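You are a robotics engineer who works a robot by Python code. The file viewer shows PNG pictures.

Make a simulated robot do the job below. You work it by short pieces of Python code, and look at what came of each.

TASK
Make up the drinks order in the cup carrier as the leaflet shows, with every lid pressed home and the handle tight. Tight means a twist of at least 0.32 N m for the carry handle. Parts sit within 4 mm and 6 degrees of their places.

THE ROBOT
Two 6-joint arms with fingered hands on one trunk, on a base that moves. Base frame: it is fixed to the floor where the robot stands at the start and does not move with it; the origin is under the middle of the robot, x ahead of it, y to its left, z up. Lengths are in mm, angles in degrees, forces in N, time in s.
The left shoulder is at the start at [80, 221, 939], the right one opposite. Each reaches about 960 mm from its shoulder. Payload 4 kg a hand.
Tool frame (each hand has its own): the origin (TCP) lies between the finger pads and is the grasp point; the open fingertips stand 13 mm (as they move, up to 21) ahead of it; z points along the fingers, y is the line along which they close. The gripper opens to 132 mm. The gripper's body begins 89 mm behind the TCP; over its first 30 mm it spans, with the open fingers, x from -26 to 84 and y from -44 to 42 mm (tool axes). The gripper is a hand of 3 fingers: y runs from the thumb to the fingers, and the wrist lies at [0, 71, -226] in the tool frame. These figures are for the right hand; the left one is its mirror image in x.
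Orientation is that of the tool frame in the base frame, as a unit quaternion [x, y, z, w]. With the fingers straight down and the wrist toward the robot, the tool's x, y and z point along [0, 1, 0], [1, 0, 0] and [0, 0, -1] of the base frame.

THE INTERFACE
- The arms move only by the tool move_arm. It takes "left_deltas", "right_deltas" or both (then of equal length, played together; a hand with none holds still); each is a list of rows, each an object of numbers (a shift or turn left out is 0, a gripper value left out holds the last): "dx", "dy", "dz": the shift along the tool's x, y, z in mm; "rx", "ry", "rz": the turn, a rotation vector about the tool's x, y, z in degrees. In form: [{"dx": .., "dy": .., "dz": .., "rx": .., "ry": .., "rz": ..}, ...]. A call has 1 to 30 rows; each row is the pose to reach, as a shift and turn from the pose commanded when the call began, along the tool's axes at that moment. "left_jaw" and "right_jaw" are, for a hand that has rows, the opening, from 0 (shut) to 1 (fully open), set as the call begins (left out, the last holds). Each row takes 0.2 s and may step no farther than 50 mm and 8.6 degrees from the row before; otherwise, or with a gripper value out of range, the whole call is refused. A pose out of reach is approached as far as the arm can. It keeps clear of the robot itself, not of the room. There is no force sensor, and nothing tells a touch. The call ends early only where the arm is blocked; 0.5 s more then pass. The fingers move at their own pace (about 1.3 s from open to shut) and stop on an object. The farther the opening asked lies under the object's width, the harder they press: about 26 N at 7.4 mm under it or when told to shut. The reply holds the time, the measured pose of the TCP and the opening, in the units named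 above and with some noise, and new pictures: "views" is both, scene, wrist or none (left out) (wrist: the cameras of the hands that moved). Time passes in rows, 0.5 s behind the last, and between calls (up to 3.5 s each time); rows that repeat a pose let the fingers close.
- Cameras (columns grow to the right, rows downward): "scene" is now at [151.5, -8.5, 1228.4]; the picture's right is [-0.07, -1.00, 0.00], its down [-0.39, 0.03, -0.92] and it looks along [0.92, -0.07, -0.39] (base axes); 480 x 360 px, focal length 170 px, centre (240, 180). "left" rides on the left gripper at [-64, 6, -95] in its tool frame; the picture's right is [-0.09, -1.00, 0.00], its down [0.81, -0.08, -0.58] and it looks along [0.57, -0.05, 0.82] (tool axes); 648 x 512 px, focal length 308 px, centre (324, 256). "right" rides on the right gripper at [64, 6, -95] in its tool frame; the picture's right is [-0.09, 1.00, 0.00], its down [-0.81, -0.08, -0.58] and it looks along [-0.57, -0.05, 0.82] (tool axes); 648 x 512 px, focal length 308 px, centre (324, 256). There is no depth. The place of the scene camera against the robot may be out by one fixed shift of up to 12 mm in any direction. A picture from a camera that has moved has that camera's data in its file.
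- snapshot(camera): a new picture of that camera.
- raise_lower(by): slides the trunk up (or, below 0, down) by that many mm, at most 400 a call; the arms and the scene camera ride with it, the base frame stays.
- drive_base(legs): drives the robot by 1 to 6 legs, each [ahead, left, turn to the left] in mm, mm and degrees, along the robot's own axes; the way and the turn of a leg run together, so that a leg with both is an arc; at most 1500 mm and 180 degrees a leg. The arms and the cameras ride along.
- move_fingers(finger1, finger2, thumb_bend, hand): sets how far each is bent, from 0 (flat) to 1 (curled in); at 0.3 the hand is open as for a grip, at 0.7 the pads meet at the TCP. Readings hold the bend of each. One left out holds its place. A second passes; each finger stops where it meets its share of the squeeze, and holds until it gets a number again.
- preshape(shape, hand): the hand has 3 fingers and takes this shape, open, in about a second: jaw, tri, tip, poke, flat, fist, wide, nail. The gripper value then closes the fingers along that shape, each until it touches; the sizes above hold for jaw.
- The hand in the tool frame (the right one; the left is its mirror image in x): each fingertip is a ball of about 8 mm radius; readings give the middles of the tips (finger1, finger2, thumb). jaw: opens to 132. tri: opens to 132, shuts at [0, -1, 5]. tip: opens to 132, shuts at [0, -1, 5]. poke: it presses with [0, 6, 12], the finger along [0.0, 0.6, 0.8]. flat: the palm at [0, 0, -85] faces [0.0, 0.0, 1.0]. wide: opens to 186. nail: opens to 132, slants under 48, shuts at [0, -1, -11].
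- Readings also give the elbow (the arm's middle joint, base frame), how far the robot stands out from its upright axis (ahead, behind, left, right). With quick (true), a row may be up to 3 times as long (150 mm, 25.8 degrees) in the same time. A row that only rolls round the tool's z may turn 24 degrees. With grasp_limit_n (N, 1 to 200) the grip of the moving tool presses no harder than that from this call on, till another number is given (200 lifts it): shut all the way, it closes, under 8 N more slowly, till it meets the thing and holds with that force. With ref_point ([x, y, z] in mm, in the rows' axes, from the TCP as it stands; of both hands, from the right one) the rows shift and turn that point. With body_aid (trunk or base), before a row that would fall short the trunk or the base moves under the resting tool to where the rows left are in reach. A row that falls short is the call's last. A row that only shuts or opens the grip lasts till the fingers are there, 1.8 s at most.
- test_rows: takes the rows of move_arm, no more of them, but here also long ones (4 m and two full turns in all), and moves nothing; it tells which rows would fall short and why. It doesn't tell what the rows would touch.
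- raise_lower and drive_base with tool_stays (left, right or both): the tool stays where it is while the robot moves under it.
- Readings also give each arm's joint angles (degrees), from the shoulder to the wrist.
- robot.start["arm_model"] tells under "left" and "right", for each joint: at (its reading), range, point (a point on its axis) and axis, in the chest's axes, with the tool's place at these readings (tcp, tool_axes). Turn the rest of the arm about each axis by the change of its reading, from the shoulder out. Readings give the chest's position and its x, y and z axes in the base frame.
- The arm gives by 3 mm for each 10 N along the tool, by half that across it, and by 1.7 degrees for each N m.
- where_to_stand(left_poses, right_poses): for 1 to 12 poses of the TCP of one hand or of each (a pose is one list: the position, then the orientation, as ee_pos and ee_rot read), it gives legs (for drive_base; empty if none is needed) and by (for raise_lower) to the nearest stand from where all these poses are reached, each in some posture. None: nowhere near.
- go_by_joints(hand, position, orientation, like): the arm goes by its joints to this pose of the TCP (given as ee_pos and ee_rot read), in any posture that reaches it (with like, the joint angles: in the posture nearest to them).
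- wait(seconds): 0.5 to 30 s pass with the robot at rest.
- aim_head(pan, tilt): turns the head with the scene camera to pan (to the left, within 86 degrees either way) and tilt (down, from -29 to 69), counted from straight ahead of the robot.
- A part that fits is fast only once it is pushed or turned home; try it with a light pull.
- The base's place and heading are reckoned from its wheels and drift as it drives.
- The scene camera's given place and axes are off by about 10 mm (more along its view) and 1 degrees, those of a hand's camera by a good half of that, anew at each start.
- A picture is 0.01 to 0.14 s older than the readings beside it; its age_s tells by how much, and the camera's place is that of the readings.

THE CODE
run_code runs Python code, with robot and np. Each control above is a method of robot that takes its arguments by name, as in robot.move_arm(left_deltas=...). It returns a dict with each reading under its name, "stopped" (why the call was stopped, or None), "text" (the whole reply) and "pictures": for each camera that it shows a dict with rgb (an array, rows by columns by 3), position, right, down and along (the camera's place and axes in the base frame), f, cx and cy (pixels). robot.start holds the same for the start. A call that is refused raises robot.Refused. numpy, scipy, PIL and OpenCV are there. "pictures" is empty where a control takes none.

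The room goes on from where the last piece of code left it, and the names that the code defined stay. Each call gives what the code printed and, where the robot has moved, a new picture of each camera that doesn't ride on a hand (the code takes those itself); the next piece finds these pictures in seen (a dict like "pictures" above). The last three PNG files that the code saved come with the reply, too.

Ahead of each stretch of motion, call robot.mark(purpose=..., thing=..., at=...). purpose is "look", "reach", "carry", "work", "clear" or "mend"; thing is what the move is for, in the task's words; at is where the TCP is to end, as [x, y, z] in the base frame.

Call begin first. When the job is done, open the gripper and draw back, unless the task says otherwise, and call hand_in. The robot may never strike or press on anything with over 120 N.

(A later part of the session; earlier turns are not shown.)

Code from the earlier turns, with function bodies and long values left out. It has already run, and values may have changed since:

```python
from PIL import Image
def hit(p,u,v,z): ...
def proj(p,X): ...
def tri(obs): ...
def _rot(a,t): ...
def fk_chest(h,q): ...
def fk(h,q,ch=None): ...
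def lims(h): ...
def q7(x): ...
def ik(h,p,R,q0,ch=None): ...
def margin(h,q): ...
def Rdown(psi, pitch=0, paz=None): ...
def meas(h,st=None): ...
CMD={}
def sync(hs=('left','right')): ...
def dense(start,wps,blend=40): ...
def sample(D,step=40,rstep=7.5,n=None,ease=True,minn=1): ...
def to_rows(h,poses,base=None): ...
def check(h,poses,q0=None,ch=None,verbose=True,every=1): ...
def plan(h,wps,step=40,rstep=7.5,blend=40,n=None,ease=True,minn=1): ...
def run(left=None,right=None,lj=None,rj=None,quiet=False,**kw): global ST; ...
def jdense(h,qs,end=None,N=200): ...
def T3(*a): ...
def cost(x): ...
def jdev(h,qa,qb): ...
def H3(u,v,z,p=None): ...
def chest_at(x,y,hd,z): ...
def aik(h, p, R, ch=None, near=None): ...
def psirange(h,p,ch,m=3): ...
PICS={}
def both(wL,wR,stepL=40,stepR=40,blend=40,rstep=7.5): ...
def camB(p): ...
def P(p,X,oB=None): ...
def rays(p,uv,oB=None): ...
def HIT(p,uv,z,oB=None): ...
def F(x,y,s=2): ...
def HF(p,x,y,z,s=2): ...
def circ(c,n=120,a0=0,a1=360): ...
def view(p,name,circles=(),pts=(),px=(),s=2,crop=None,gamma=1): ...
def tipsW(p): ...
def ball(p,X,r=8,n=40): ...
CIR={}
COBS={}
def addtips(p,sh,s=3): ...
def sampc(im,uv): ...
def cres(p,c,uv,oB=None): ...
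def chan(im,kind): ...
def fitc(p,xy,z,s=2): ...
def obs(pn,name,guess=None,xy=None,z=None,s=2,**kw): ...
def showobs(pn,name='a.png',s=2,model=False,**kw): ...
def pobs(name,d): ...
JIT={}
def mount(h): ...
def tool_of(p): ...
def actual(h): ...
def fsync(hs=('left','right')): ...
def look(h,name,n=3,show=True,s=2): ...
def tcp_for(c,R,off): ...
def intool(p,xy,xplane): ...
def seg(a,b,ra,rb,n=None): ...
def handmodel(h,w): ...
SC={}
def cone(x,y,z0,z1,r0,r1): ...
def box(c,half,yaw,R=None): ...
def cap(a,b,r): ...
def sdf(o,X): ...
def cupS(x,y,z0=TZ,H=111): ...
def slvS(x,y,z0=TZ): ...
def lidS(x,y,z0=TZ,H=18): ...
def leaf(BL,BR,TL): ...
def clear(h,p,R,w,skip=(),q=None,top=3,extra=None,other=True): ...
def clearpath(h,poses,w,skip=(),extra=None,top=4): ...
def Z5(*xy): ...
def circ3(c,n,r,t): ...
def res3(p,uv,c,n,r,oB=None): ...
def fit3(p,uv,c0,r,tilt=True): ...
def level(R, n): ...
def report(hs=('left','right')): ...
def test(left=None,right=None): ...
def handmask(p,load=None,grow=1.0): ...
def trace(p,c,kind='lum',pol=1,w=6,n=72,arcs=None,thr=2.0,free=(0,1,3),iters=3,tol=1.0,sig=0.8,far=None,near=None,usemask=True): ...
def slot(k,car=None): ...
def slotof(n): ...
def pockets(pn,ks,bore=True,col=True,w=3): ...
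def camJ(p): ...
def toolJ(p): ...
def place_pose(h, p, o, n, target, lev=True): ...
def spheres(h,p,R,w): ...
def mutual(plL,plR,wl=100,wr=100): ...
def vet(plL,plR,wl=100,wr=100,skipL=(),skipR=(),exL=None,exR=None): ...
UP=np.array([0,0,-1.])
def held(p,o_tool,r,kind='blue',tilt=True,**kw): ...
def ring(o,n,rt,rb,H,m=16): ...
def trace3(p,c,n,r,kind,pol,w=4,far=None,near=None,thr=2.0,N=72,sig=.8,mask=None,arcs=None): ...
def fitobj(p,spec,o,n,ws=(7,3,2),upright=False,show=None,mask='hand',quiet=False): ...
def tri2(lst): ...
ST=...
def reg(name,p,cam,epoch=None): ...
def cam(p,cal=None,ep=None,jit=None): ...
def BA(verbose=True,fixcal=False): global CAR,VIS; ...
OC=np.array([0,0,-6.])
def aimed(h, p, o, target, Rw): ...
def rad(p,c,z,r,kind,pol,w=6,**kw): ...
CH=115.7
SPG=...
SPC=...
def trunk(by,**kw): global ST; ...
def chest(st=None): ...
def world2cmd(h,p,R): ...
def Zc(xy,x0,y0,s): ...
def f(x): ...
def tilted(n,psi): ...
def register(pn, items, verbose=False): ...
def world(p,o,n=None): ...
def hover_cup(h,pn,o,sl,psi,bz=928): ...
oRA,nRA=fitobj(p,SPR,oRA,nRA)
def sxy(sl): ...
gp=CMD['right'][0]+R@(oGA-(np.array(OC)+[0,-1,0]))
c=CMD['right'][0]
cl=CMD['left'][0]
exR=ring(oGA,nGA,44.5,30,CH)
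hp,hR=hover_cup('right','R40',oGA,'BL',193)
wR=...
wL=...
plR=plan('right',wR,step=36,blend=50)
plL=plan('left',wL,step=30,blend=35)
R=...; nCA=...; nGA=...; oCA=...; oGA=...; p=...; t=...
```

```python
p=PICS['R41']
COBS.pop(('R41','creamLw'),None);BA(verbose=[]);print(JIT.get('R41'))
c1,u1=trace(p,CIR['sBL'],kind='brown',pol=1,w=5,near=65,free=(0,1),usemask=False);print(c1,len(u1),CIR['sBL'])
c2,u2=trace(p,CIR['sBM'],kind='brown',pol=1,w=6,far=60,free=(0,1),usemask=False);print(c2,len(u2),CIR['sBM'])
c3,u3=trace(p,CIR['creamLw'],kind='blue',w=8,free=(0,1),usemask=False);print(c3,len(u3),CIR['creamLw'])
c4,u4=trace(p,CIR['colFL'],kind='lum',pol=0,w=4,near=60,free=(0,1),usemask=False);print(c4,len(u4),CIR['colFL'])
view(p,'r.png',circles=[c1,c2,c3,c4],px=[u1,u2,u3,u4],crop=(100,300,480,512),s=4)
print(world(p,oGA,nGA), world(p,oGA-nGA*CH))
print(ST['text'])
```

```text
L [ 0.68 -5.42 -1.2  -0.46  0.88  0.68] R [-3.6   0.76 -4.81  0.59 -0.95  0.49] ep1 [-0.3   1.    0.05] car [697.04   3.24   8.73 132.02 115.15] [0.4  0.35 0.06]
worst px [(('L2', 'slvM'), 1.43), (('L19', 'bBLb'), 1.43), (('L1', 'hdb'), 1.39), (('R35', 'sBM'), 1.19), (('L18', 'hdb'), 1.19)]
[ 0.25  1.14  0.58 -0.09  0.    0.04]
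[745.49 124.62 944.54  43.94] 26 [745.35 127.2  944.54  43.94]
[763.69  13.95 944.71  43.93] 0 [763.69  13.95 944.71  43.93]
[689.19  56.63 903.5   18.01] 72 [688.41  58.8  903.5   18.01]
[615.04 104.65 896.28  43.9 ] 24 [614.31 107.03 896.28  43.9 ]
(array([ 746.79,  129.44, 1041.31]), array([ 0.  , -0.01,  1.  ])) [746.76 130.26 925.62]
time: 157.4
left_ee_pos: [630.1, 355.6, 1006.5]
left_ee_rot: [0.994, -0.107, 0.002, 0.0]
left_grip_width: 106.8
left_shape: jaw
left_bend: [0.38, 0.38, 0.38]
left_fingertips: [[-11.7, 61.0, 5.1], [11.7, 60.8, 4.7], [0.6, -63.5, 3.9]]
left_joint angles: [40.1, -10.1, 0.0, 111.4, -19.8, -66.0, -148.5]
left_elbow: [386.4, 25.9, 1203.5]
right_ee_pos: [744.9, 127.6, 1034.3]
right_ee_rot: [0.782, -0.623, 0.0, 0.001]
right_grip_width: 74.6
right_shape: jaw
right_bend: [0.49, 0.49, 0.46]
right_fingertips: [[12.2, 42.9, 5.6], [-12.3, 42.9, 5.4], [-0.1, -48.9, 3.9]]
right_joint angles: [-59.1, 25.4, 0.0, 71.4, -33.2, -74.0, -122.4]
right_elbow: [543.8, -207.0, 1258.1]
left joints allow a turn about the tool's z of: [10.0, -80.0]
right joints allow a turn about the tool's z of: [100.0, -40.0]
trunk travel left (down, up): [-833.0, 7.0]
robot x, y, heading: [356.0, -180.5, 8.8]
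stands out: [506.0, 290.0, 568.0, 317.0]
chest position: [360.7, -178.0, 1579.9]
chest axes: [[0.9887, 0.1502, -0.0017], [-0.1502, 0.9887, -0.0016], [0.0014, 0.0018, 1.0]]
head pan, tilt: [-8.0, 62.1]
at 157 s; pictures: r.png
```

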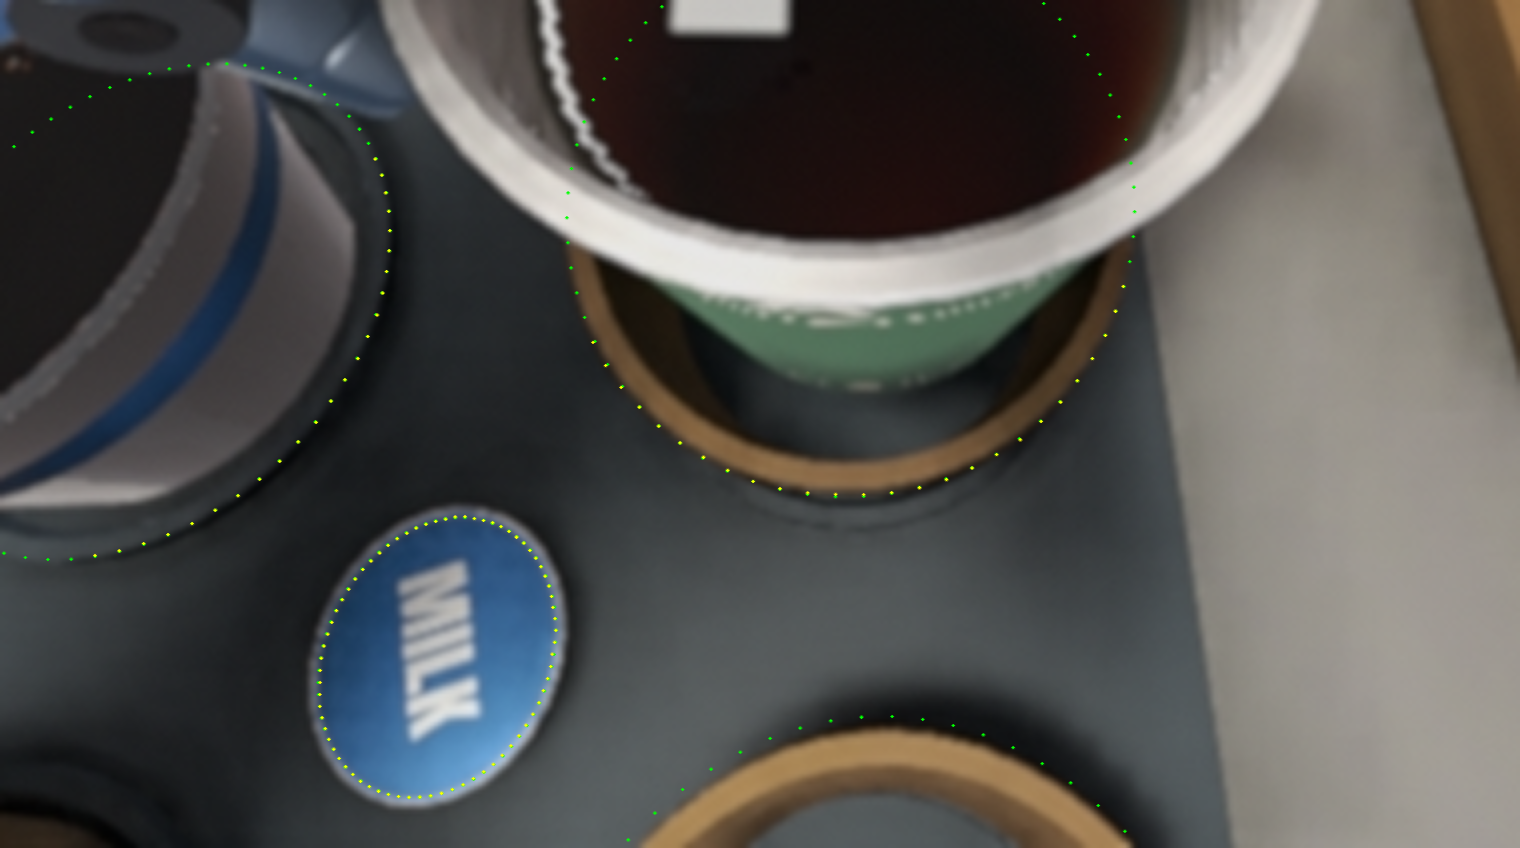

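```python
tp,tR=place_pose('right',PICS['R41'],oGA,nGA,np.r_[745.4,125.1,852.8+CH])
t,R=PICS['L32']['tool'];oCA[2]=t[2]-965.8
gp=CMD['left'][0]+R@(oCA-(np.array(OC)+[0,1.0,0]))
plL,plR=both([(gp+[0,0,20],CMD['left'][1]),(gp,CMD['left'][1])],[(tp+[0,0,52],tR),(tp,tR)],18,16,blend=20)
print(tp,gp)
if vet(plL,plR,107,75,skipR=('sBL',),skipL=('clrA',)):
    robot.mark(purpose='carry',thing='tea cup',at=[float(x) for x in tp])
    run(plL,plR)
    p=look('right','R42');o2,n2=fitobj(p,SPG[:2],oGA,nGA,upright=True,show='r.png')
    p=look('left','L33');oCA,nCA=fitobj(p,SPC,np.array(OC,float),nCA,upright=True,show='l.png')
```

```text
[743.08 124.73 964.47] [631.45 358.93 959.03]
left rows 7 worst err 0.0 min margin 24.7
left clearance [(91.0, 'redB', 'fingerM', 6), (100.3, 'wlA', 'fingerT', 6), (134.0, 'carrier', 'fingerT', 6), (137.6, 'cFL', 'fingerM', 6)]
right rows 7 worst err 0.0 min margin 41.7
right clearance [(26.4, 'cFL', 'fingerM', 6), (54.2, 'creamL', 'fingerT', 6), (55.1, 'colBL', 'thumbT', 6), (57.6, 'sBM', 'fingerT', 6)]
between arms (np.float64(63.3), 6)
left cmd [631.45 358.93 959.03] d cam [-4.69 -0.89  0.84] d rd [-3.55  0.17  1.77] rot d [-0.   -0.33 -0.29] [-0.02 -0.23 -0.29] w 106.8 q [  40.6  -10.1  103.7  -20.9  -58.7 -146. ]
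right cmd [743.08 124.73 964.47] d cam [ 0.96  0.52 -0.51] d rd [ 1.02 -1.13 -0.97] rot d [-0.13 -0.03 -0.21] [-0.13  0.02 -0.13] w 74.5 q [ -59.    26.2   58.2  -35.9  -64.1 -115.2]
R42 centre [745.65 124.91 971.45] tilt [ 0. -0.] in tool [ 0.76 -1.46 -7.49] [  0.96   0.44 -99.99] pts [17, 20] med 0.37
L33 centre [627.02 356.58 966.08] tilt [-0.  0.] in tool [ 0.6   1.36 -6.21] [   0.57   -0.12 -100.  ] pts [36, 16, 14] med 0.40
at 159 s; pictures: scene, r.png, l.png
```

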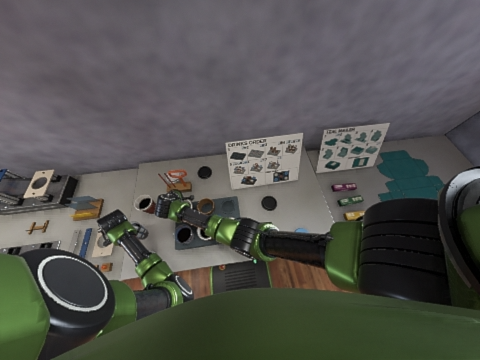

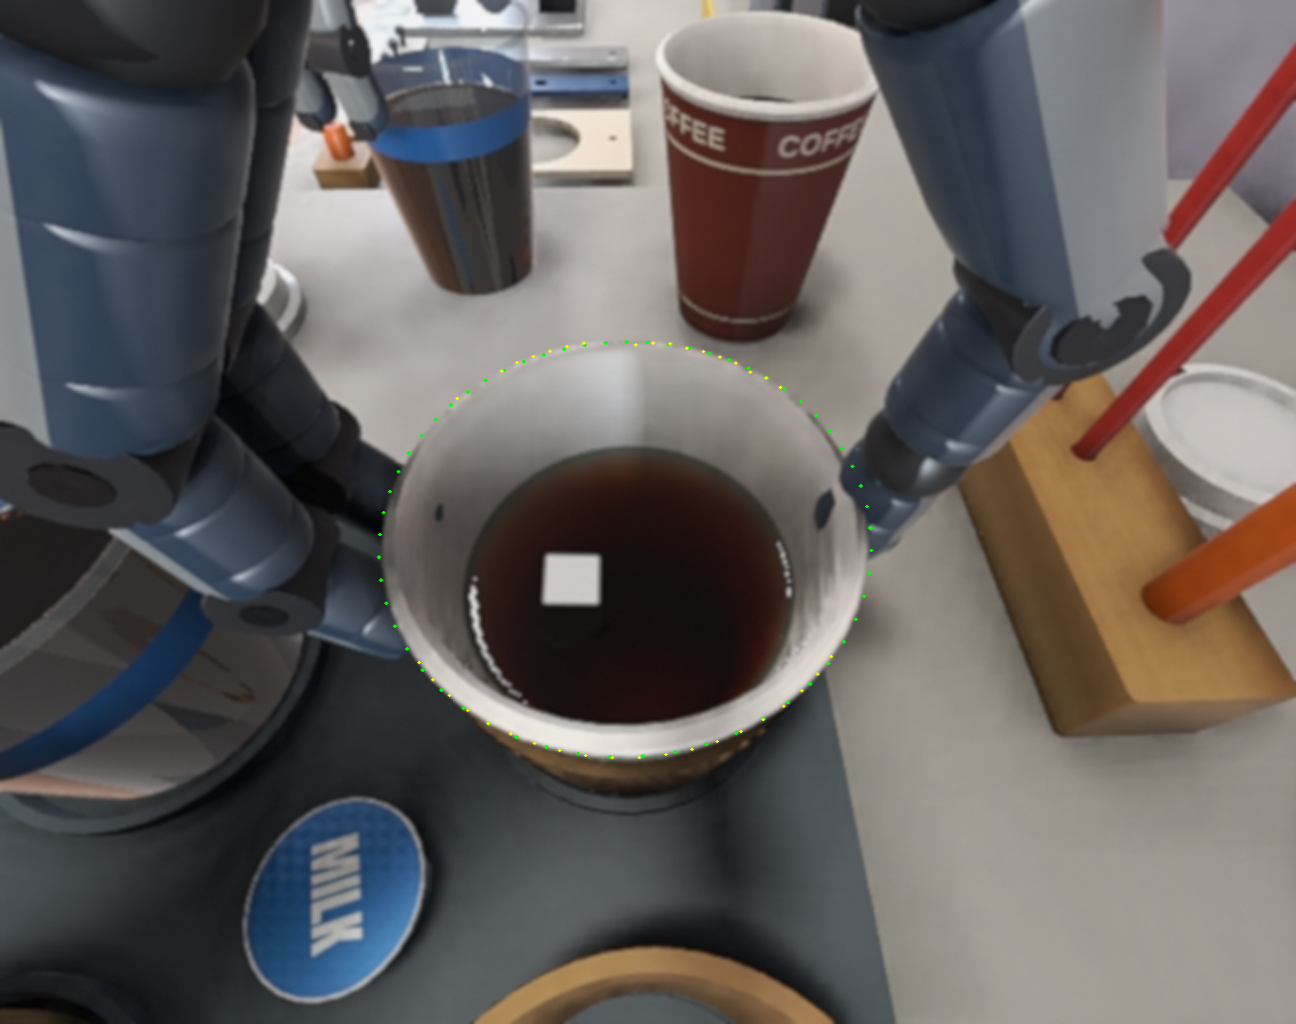

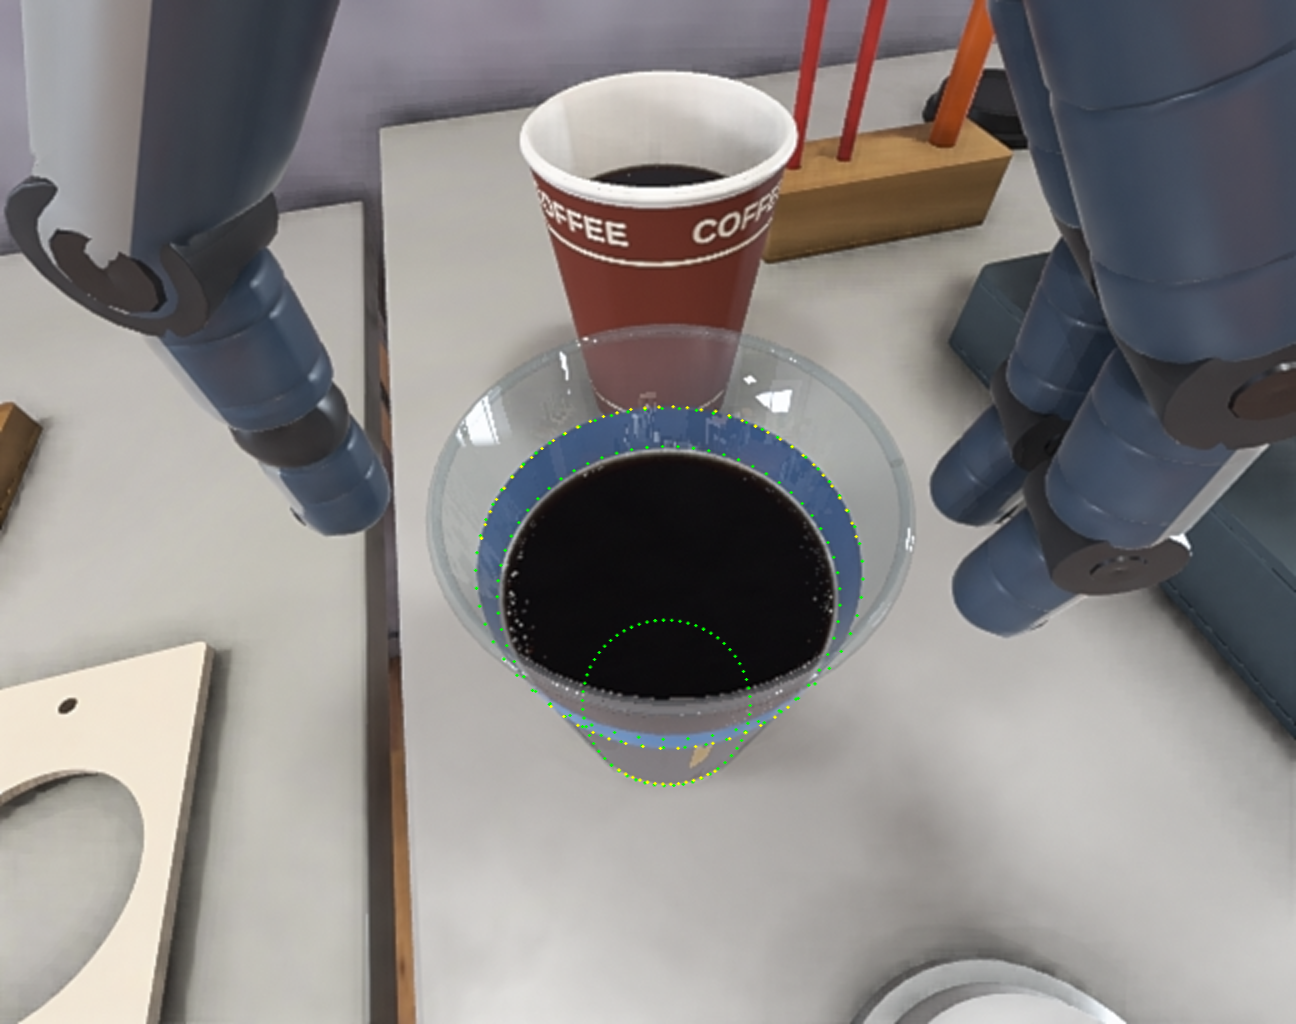

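```python
robot.mark(purpose='reach',thing='cold cup',at=[float(x) for x in gp])
run([CMD['left']],[CMD['right']],lj=0,rj=0.80,grasp_limit_n=10)
p=look('right','R43');o2,n2=fitobj(p,SPG[:2],oGA,nGA,upright=True,show='r.png')
p=look('left','L34');oCA,nCA=fitobj(p,SPC,oCA,nCA,show='l.png')
SC['cBL']=cone(745.2,127,853,970,30,44.5);SC.pop('clrA',None)
print(SC['leaf1'],SC['leaf2'],SC['hloop'],SC['block'],SC['wall'])
```

```text
left cmd [631.45 358.93 959.03] d cam [-4.57 -0.95  0.75] d rd [-3.55  0.07  1.67] rot d [ 0.02 -0.34 -0.28] [-0.02 -0.23 -0.29] w 75.8 q [  40.6  -10.1  103.6  -20.9  -58.7 -146. ]
right cmd [743.08 124.73 964.47] d cam [ 1.31 -1.06 -3.38] d rd [ 1.32 -1.73 -3.37] rot d [-0.29 -0.04 -0.07] [-0.29  0.   -0.13] w 105.7 q [ -59.    26.2   58.1  -35.9  -64.1 -115.1]
R43 centre [745.12 126.03 968.56] tilt [ 0. -0.] in tool [-2.05 -1.21 -7.5 ] [  1.23   0.5  -99.99] pts [22, 19] med 0.22
L34 centre [627.2  357.15 965.89] tilt [0.24 0.89] in tool [ 0.53  0.73 -6.11] [  0.65  -1.77 -99.98] pts [36, 16, 14] med 0.30
('box', array([1008.  , -309.12,  985.92]), array([209.55, 149.69,   3.  ]), array([[-0.17,  0.49,  0.85],
       [ 0.99,  0.08,  0.15],
       [ 0.  ,  0.87, -0.5 ]])) ('box', array([1166.02, -884.15,  923.5 ]), array([209.94, 153.3 ,   3.  ]), array([[ 0.17,  0.5 , -0.85],
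       [-0.99,  0.08, -0.14],
       [ 0.  ,  0.86,  0.5 ]])) ('box', array([ 904.,  160., 1025.]), array([ 6., 50., 35.]), array([[ 0.99, -0.15,  0.  ],
       [ 0.15,  0.99,  0.  ],
       [ 0.  ,  0.  ,  1.  ]])) ('box', array([899., 197., 872.]), array([25., 71., 22.]), array([[ 0.99, -0.15,  0.  ],
       [ 0.15,  0.99,  0.  ],
       [ 0.  ,  0.  ,  1.  ]])) ('box', array([1237.92,  187.22, 1000.  ]), array([ 100., 2000., 1000.]), array([[ 0.99, -0.15,  0.  ],
       [ 0.15,  0.99,  0.  ],
       [ 0.  ,  0.  ,  1.  ]]))
at 161 s; pictures: scene, r.png, l.png
```

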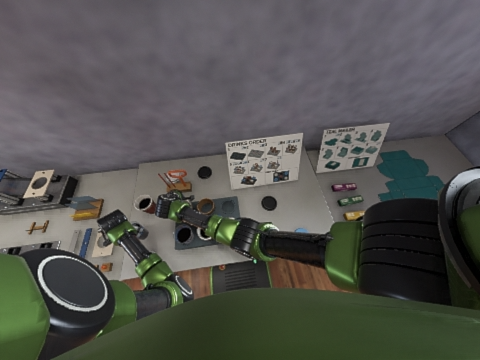

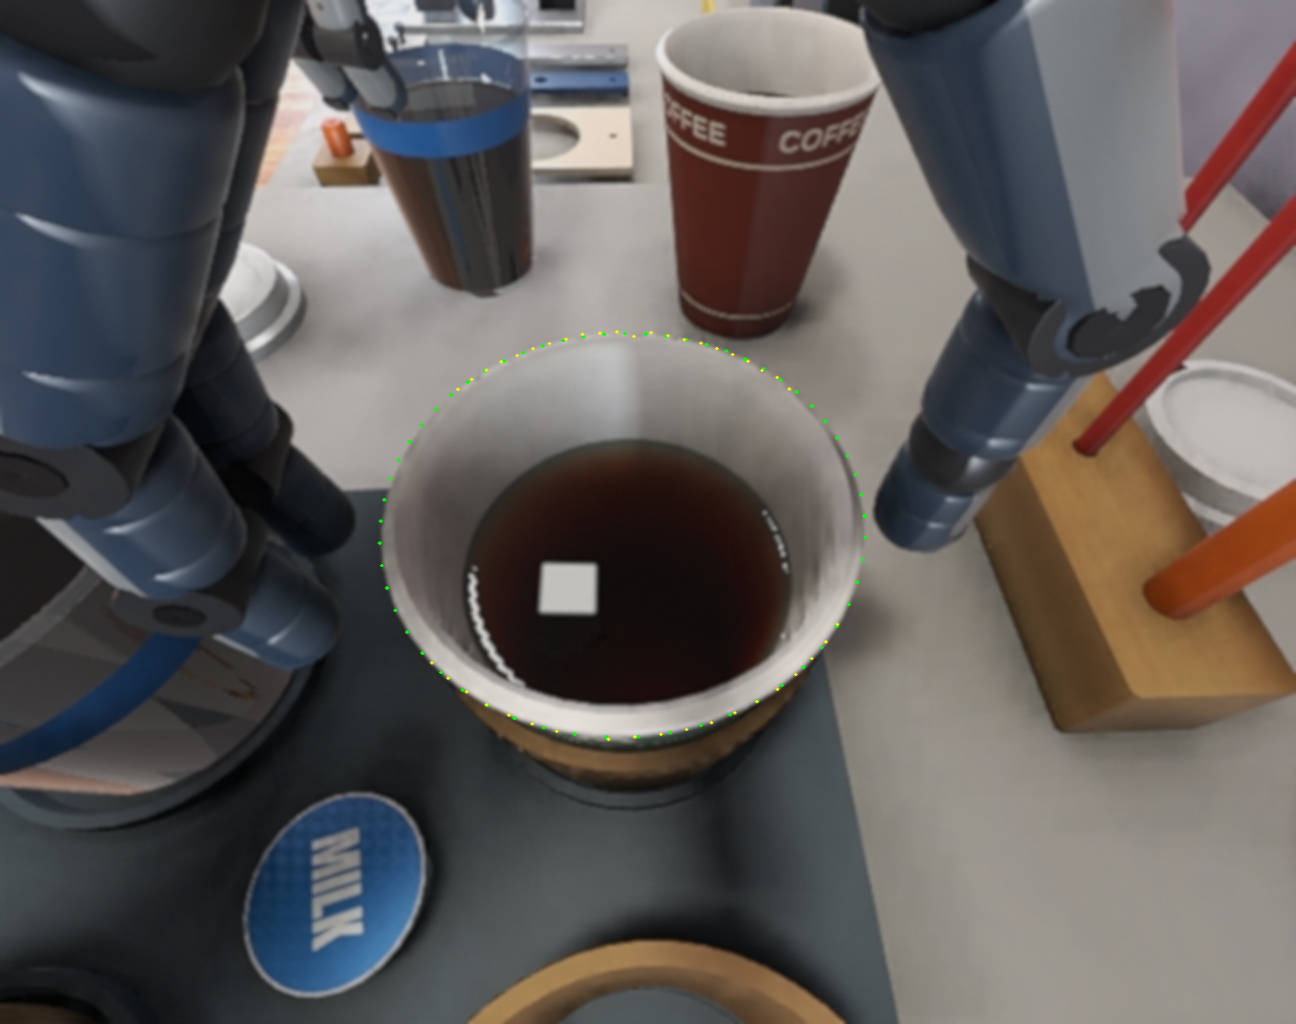

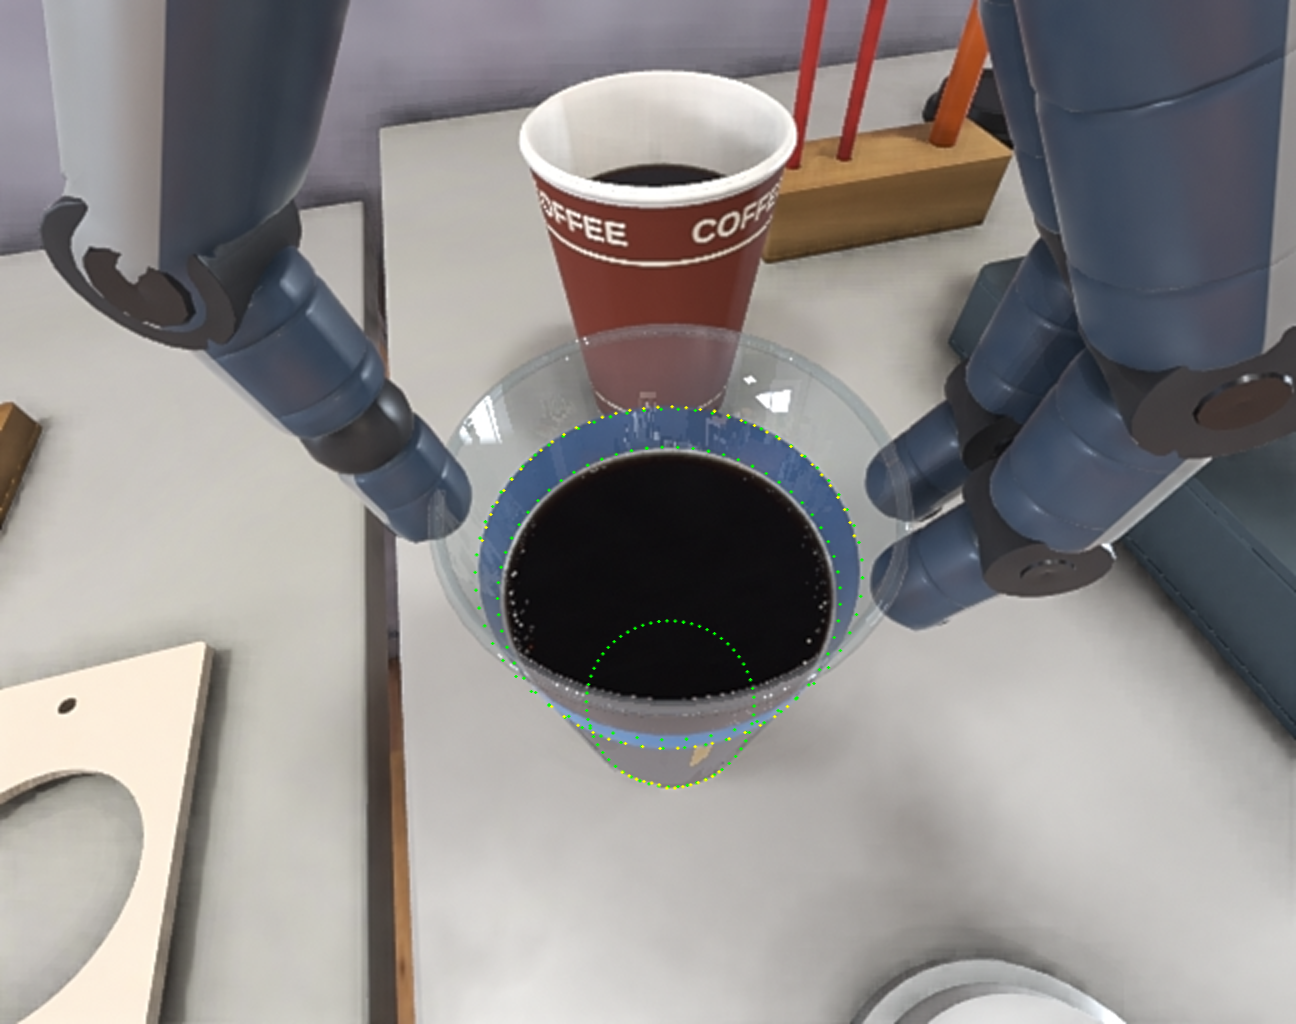

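```python
def crop(pn,c,name=None,s=6,half=60,gamma=1,**kw):
    p=PICS[pn];uv=P(p,np.array(c,float)[None,:3])[0];Hh,Ww=p['rgb'].shape[:2]
    if p['cam']!='scene': uv=np.array([Ww,Hh])-uv
    x0=int(np.clip(uv[0]-half,0,Ww-2*half));y0=int(np.clip(uv[1]-half,0,Hh-2*half))
    return view(p,name,crop=(x0,y0,x0+2*half,y0+2*half),s=s,gamma=gamma,**kw)
def best(c,k=4,names=None):
    out=[]
    for pn,p in PICS.items():
        if p['cam']=='scene' or (names and pn not in names): continue
        X=circ3(np.array(c,float),UP,48,np.linspace(0,6.28,12));o=cam(p)[0]
        if ((X-o)@p['along']).min()<20: continue
        uv=P(p,X)
        if uv.min()<0 or uv[:,0].max()>648 or uv[:,1].max()>512: continue
        m=p.get('mask');f=0 if m is None else m[uv[:,1].astype(int),uv[:,0].astype(int)].astype(bool).mean()
        out.append((round(np.linalg.norm(o-c)),pn,round(float(f),1)))
    return sorted(out)[:k]
for k,c in dict(buA=(640,-293,855),buB=(622,-498,855),blB=(815,-340,860),blA=(1020,62,860),wlA=(500,287,860),wlB=(988,259,860)).items(): print(k,best(c,12))
```

```text
buA [(406, 'L30', 0.0), (406, 'L31', 0.0), (420, 'L17', 1.0), (426, 'L16', 1.0), (448, 'L29', 0.1), (491, 'L24', 1.0), (502, 'R2', 0.0), (517, 'L22', 0.0), (518, 'L21', 1.0), (519, 'L23', 1.0), (583, 'L1', 1.0), (639, 'L28', 1.0)]
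buB [(451, 'R2', 0.0), (592, 'L30', 0.0), (592, 'L31', 0.0), (611, 'L17', 1.0), (614, 'L16', 1.0), (621, 'L29', 0.0)]
blB [(252, 'R6', 0.0), (254, 'R5', 0.7), (262, 'R10', 0.5), (269, 'R4', 0.6), (345, 'R3', 0.2), (456, 'L17', 0.0), (463, 'L16', 0.0), (487, 'L30', 0.0), (488, 'L31', 0.0), (500, 'L8', 0.0), (508, 'L7', 1.0), (515, 'L9', 1.0)]
blA [(251, 'L14', 0.2), (294, 'L4', 0.8), (314, 'L3', 0.7), (366, 'R28', 0.4), (380, 'R27', 0.3), (381, 'L13', 0.3), (383, 'R26', 0.8), (389, 'R29', 0.2), (395, 'L12', 0.3), (406, 'L2', 0.0), (409, 'L8', 0.0), (412, 'R8', 1.0)]
wlA [(398, 'R42', 1.0), (398, 'R43', 1.0), (424, 'R14', 0.3), (428, 'R13', 0.2), (439, 'R41', 1.0), (524, 'R18', 0.8), (529, 'R17', 0.7), (535, 'R36', 0.7), (535, 'R37', 0.5), (563, 'R31', 0.0), (563, 'R32', 0.6), (566, 'R35', 0.3)]
wlB [(253, 'L4', 0.0), (261, 'L6', 0.0), (266, 'L5', 0.8), (277, 'L10', 0.8), (282, 'L3', 0.0), (285, 'L19', 0.7), (305, 'L20', 0.5), (324, 'L18', 0.4), (379, 'L2', 0.0), (408, 'R41', 0.0), (438, 'L27', 0.0), (439, 'L26', 0.0)]
at 161 s; pictures: none, as the robot has not moved
```

```python
def sheet(ims,name,cols=3):
    h=max(i.shape[0] for i in ims);w=max(i.shape[1] for i in ims);rows=int(np.ceil(len(ims)/cols));S=np.zeros((rows*h,cols*w,3),np.uint8)
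    for k,i in enumerate(ims): S[k//cols*h:k//cols*h+i.shape[0],k%cols*w:k%cols*w+i.shape[1]]=i
    Image.fromarray(S).save(name)
sheet([crop('L6',(988,259,860),half=80,s=3),crop('L4',(988,259,860),half=80,s=3),crop('R6',(815,-340,860),half=80,s=3,gamma=.5),crop('L14',(1020,62,860),half=80,s=3,gamma=.5),crop('L30',(622,-498,855),half=40,s=6),crop('R13',(500,287,860),half=48,s=5)],'a.png')
sheet([crop('R34',(640,-293,855),half=120,s=3),crop('R34',(815,-340,860),half=120,s=3,gamma=.5),crop('L29',(622,-498,855),half=40,s=9),crop('L27',(1020,62,860),half=40,s=9,gamma=.5)],'b.png',2)
```

```text
at 161 s; pictures: a.png, b.png
```

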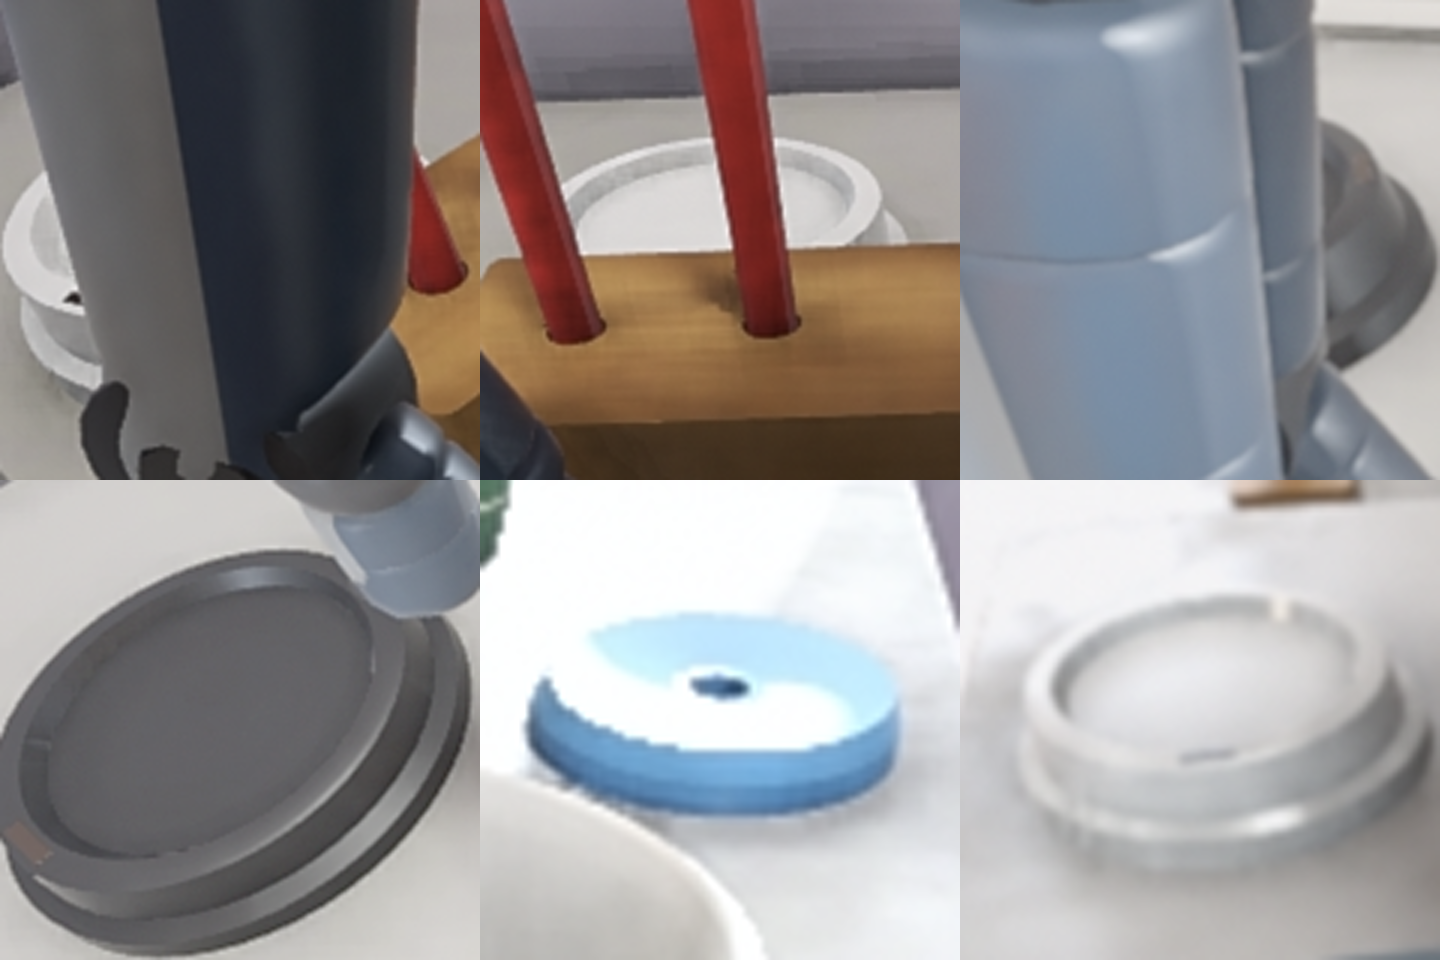

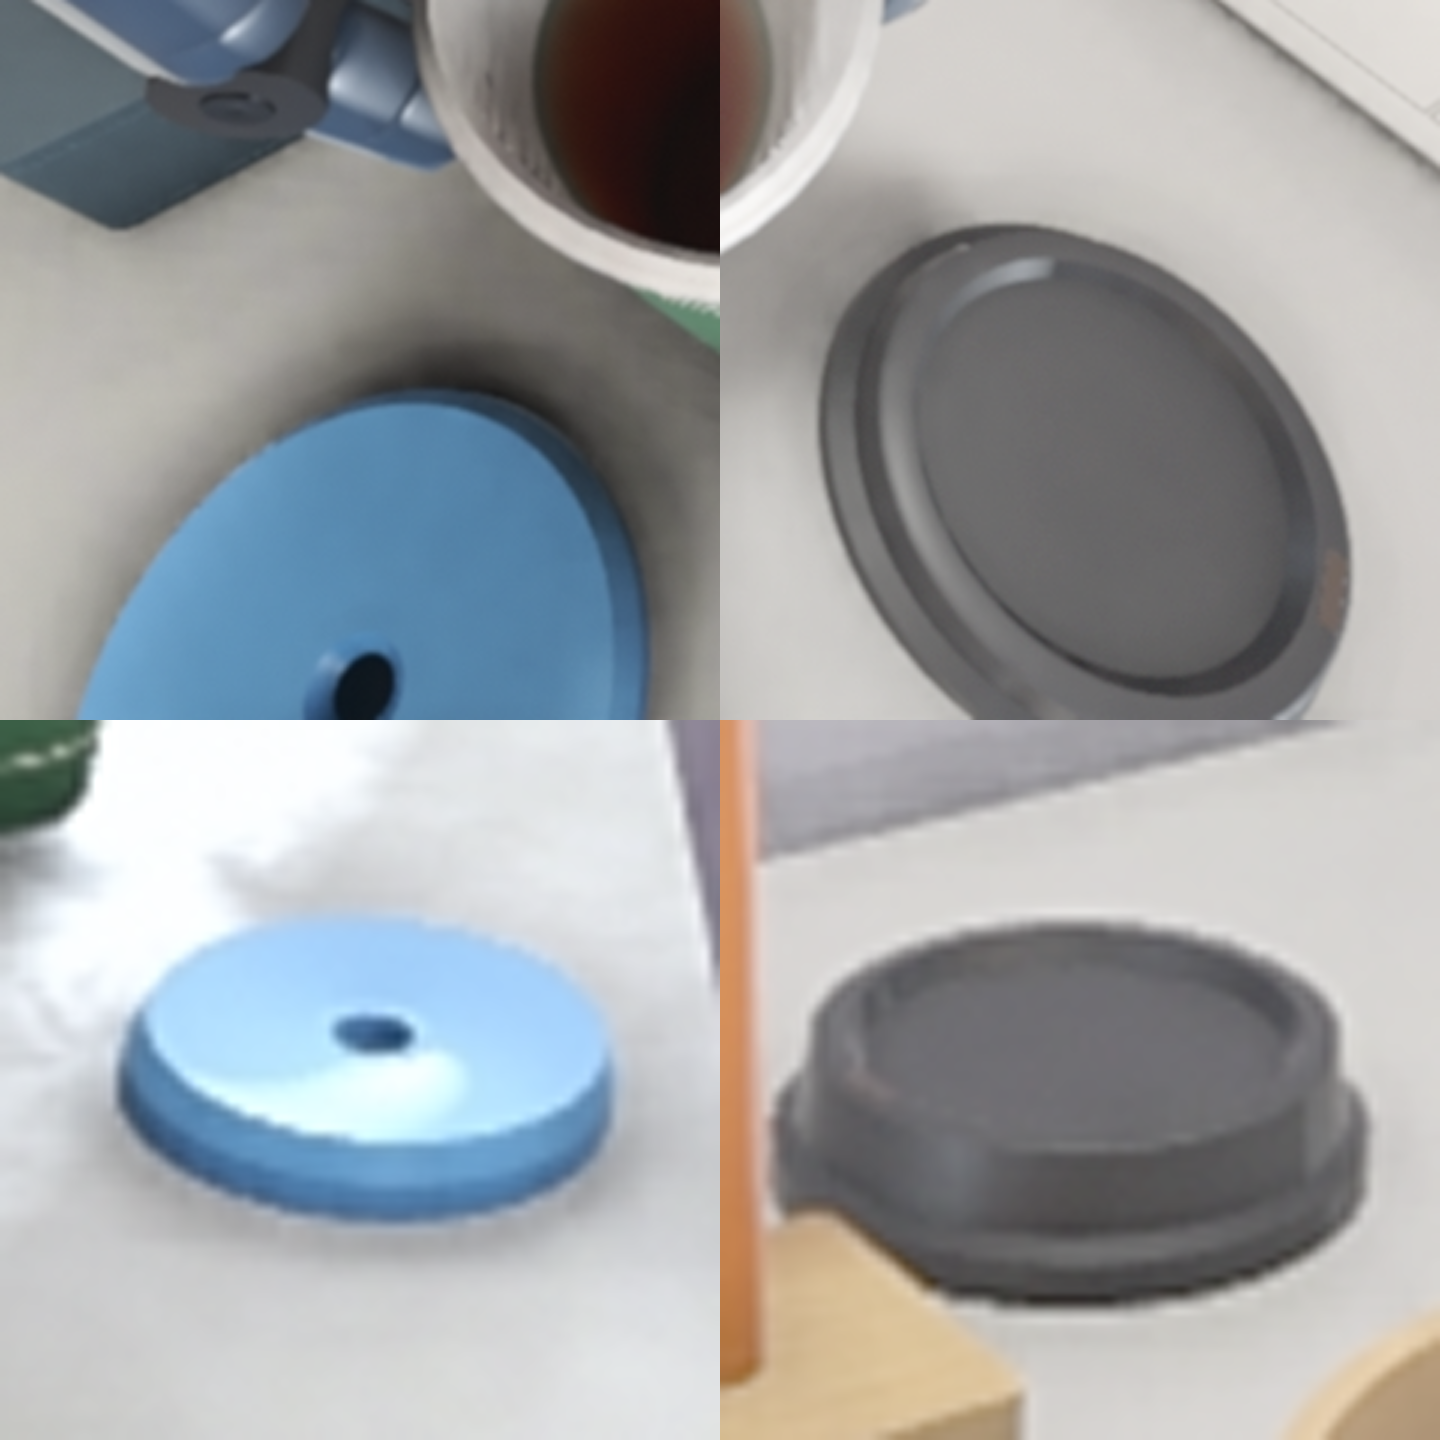

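```python
# dome profile overlay
def prof(c,pr): return [np.r_[c[:2],849.8+z,r] for z,r in pr]
DOME=[(0,47.1),(8,47.1),(22,41.5),(22,37)]
BLUE=[(0,46),(8,46),(14,44),(14,7)]
# triangulate slots
X,e=tri2([(PICS['L25'],F(405,279)),(PICS['L18'],F(943,597)),(PICS['L26'],F(383,210))]);print('wlB slot',X,e)
# blue hole centres
print('buB hole',tri2([(PICS['L29'],F(833,181)),(PICS['L30'],F(855,82))]))
for z in (860,864): print(z,HF(PICS['L29'],833,181,z),HF(PICS['R33'],401,1001,z),HF(PICS['R34'],343,997,z))
print('buA hole',tri2([(PICS['R33'],F(401,1001)),(PICS['R34'],F(343,997))]))
for nm,pn,xy in [('blA','L14',(66,685)),('blB','R33',(1054,950)),('blB','R34',(1165,935)),('wlB','L25',(405,279)),('wlA','R13',(397,201)),('wlA','R35',(372,243))]:
    print(nm,HF(PICS[pn],*xy,X[2]))
sheet([crop('L27',(1020,62,860),half=40,s=9,gamma=.5,circles=prof(CIR['blA'],DOME)),crop('R34',(815,-340,860),half=120,s=3,gamma=.5,circles=prof(CIR['blB'],DOME)),crop('L14',(1020,62,860),half=90,s=4,gamma=.5,circles=prof(CIR['blA'],DOME)),crop('L29',(815,-340,860),half=40,s=9,gamma=.5,circles=prof(CIR['blB'],DOME))],'a.png',2)
```

```text
wlB slot [968.12 291.76 870.  ] [array([-0.4, -0.2]), array([ 0.2, -0.3]), array([0.3, 0.4])]
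buB hole (array([ 624.65, -504.74,  861.52]), [array([0.5, 0.1]), array([-0.6, -0.1])])
860 [ 622.81 -508.03  860.  ] [ 641.82 -292.4   860.  ] [ 641.56 -291.44  860.  ]
864 [ 622.62 -499.64  864.  ] [ 643.04 -292.68  864.  ] [ 643.04 -291.87  864.  ]
buA hole (array([ 644.89, -292.77,  869.48]), [array([-0.2,  0.7]), array([ 0.3, -0.9])])
blA [1014.04   99.79  870.  ]
blB [ 833.81 -371.8   870.  ]
blB [ 834.85 -371.81  870.  ]
wlB [968.7  292.21 870.  ]
wlA [510.   257.19 870.  ]
wlA [507.38 258.89 870.  ]
at 161 s; pictures: a.png
```

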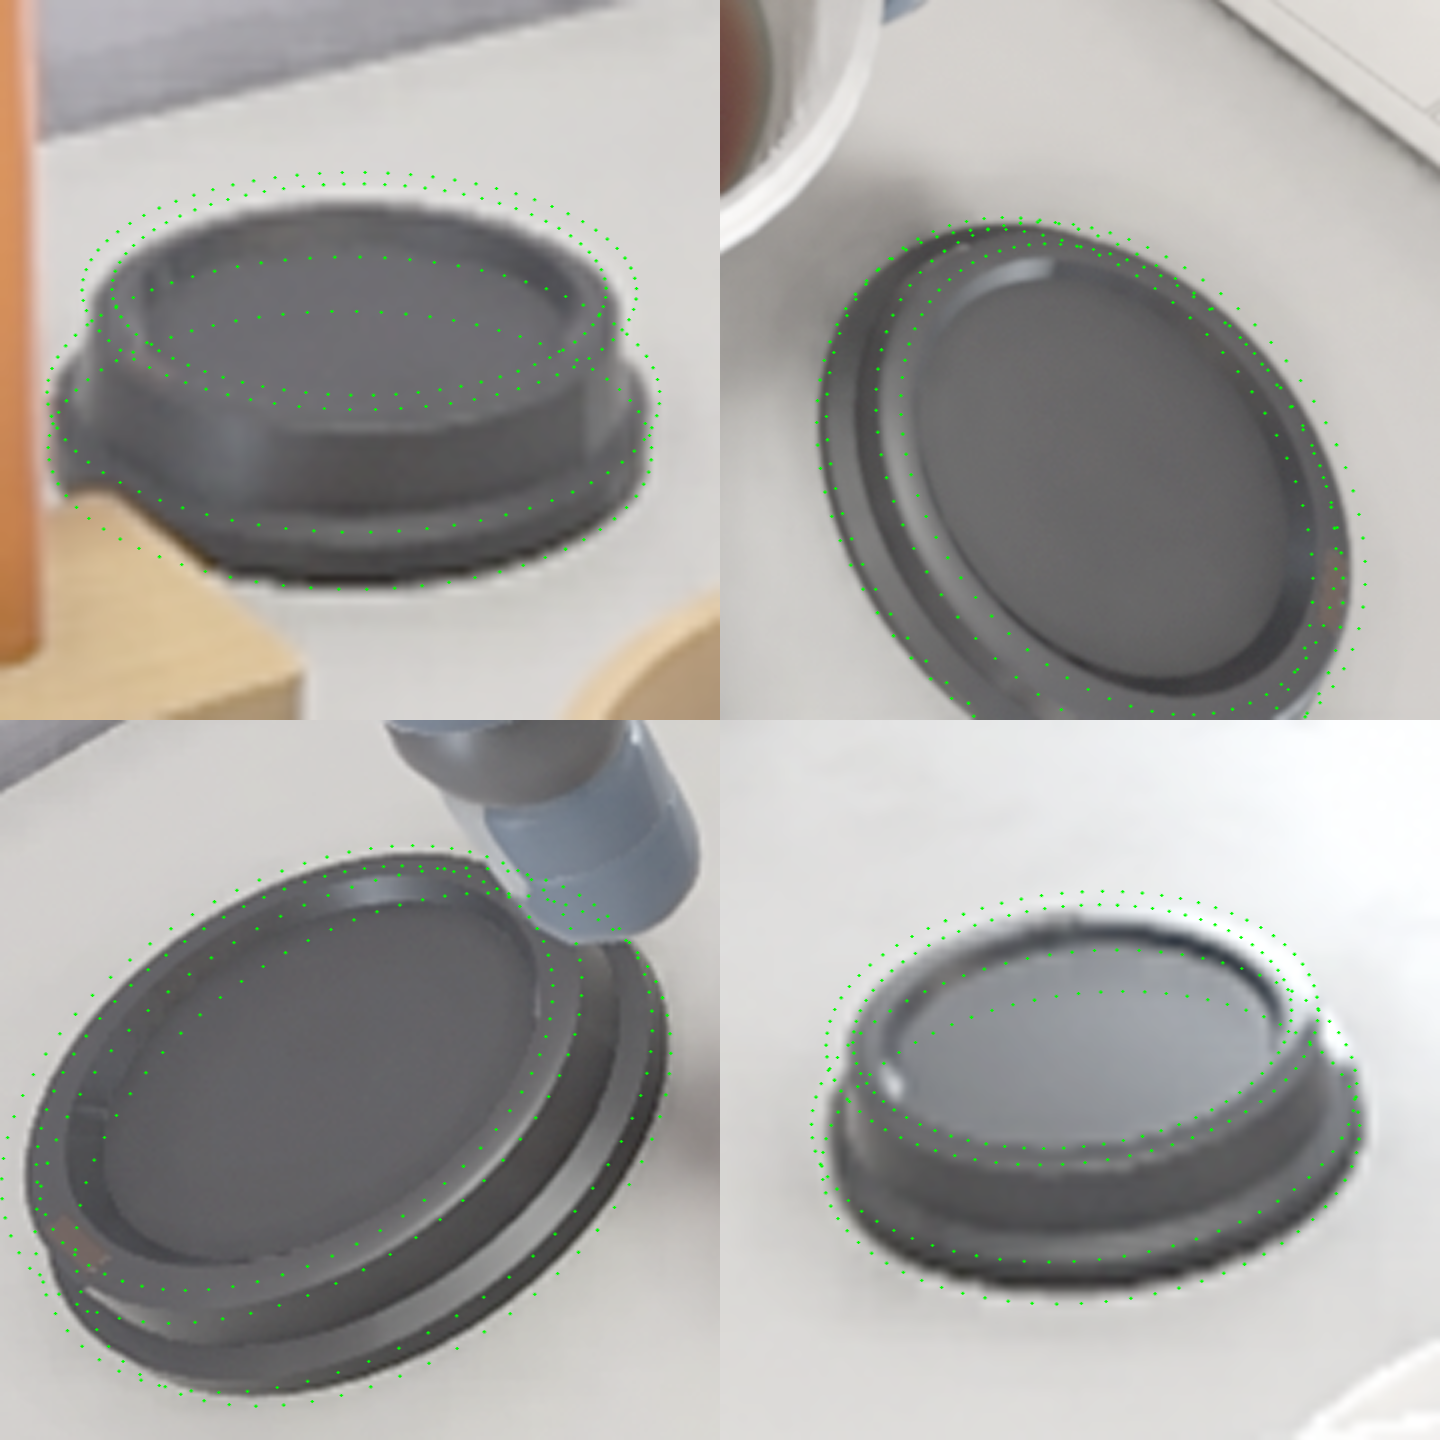

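```python
SC['buA']=cone(643,-292.5,849.8,863,46,45);SC['buB']=cone(623,-503,849.8,863,46,45)
nCA=np.array([0.006,-0.002,-1]);nCA/=np.linalg.norm(nCA)
hp,hR=hover_cup('left','L34',oCA,'BR',-168,bz=912)
c=CMD['right'][0];cl=CMD['left'][0]
wR=[(np.r_[c[:2],1030],CMD['right'][1]),(np.array([730,-120,1035]),Rdown(170)),(np.array([660,-280,1010]),Rdown(140)),(np.array([642,-292,910]),Rdown(132))]
wL=[(np.r_[cl[:2],1085],Rdown(-104)),(np.array([700,170,1108]),Rdown(-135)),(np.array([765,10,1100]),Rdown(-158)),(np.r_[hp[:2],1085],hR),(hp,hR)]
plR=plan('right',wR,step=40,blend=40);plL=plan('left',wL,step=34,blend=45)
print(len(plL),len(plR),hp)
exL=ring(oCA,nCA,43.2,28,CH)
vet(plL,plR,75,110,exL=exL,skipR=('sBL','cBL'))
for ps in (110,132,150):
    print(ps);pl=plan('right',wR[:3]+[(np.array([642,-292,863]),Rdown(ps))],step=45);check('right',pl,verbose=False);test(None,pl);print(clear('right',*pl[-1],116,('table','buA')))
```

```text
21 16 [ 784.94  -98.93 1020.85]
left rows 21 worst err 0.0 min margin 14.4
left clearance [(14.5, 'colBR', 'load', 20), (21.0, 'carrier', 'load', 20), (23.1, 'cBL', 'load', 13), (36.5, 'sBM', 'load', 17)]
right rows 16 worst err 0.0 min margin 21.0
right clearance [(16.7, 'cFL', 'fingerT', 0), (37.8, 'buA', 'thumbT', 15), (39.3, 'cFR', 'fingerT', 10), (42.8, 'carrier', 'fingerT', 15)]
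between arms (np.float64(64.0), 0)
110
right rows 17 worst err 0.0 min margin 19.7
[(32.6, 'carrier', 'fingerT'), (55.0, 'colFR', 'fingerM'), (62.9, 'sFR', 'fingerP')]
132
right rows 16 worst err 0.0 min margin 21.1
[(37.8, 'carrier', 'fingerM'), (69.0, 'colFR', 'fingerM'), (72.4, 'blB', 'thumbT')]
150
right rows 16 worst err 0.0 min margin 21.2
[(51.8, 'carrier', 'fingerM'), (60.4, 'blB', 'thumbT'), (83.6, 'cFR', 'palm')]
at 161 s; pictures: scene
```

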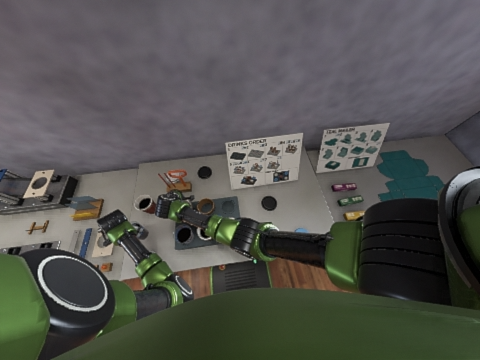

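```python
wR[-1]=(np.array([642,-292,905]),Rdown(142));wR[-2]=(np.array([660,-280,1010]),Rdown(148))
plR=plan('right',wR,step=40,blend=40)
if vet(plL,plR,75,116,exL=exL,skipR=('sBL','cBL')):
    robot.mark(purpose='carry',thing='cold cup',at=[float(hp[0]),float(hp[1]),962.])
    run(plL,plR,rj=0.88)
    p=look('right','R44')
    p=look('left','L35')
    oCA,nCA=fitobj(p,SPC,oCA,nCA)
    p['mask']=handmask(p,ring(oCA,nCA,43.2,28,CH))
    view(p,'l.png',circles=[CIR['colBR'],CIR['boreBR'],CIR['blB'],CIR['creamRw']])
    print(world(p,oCA,nCA), world(p,oCA-nCA*CH),slot('BR'))
```

```text
left rows 21 worst err 0.0 min margin 14.4
left clearance [(14.5, 'colBR', 'load', 20), (21.0, 'carrier', 'load', 20), (23.1, 'cBL', 'load', 13), (36.5, 'sBM', 'load', 17)]
right rows 16 worst err 0.0 min margin 23.3
right clearance [(14.0, 'cFL', 'fingerT', 0), (34.5, 'buA', 'thumbT', 15), (40.9, 'cFR', 'fingerT', 10), (46.4, 'carrier', 'fingerT', 15)]
between arms (np.float64(64.1), 0)
left cmd [ 784.94  -98.93 1020.85] d cam [-4.84 -1.17  0.54] d rd [-3.34  0.33  2.15] rot d [-0.29 -0.17 -0.19] [-0.3  -0.15 -0.27] w 73.4 q [ -36.6   -4.8  108.9  -25.7  -73.  -139.2]
right cmd [ 642. -292.  905.] d cam [ 1.73 -1.79 -2.27] d rd [-0.5 -0.9 -3. ] rot d [-0.3  -0.22 -0.03] [-0.31 -0.15 -0.05] w 116.1 q [-41.9 -28.7 107.4 -41.  -80.5 -83.8]
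L35 centre [ 779.07 -101.53 1026.94] tilt [ 0.09 -1.83] in tool [ 1.19  1.31 -5.56] [  3.14   0.48 -99.95] pts [26, 16, 14] med 0.27
(array([ 779.07, -101.53, 1026.94]), array([ 0.  , -0.03,  1.  ])) [778.89 -97.83 911.3 ] [ 779.77 -100.55]
at 166 s; pictures: scene, r.png, l.png
```

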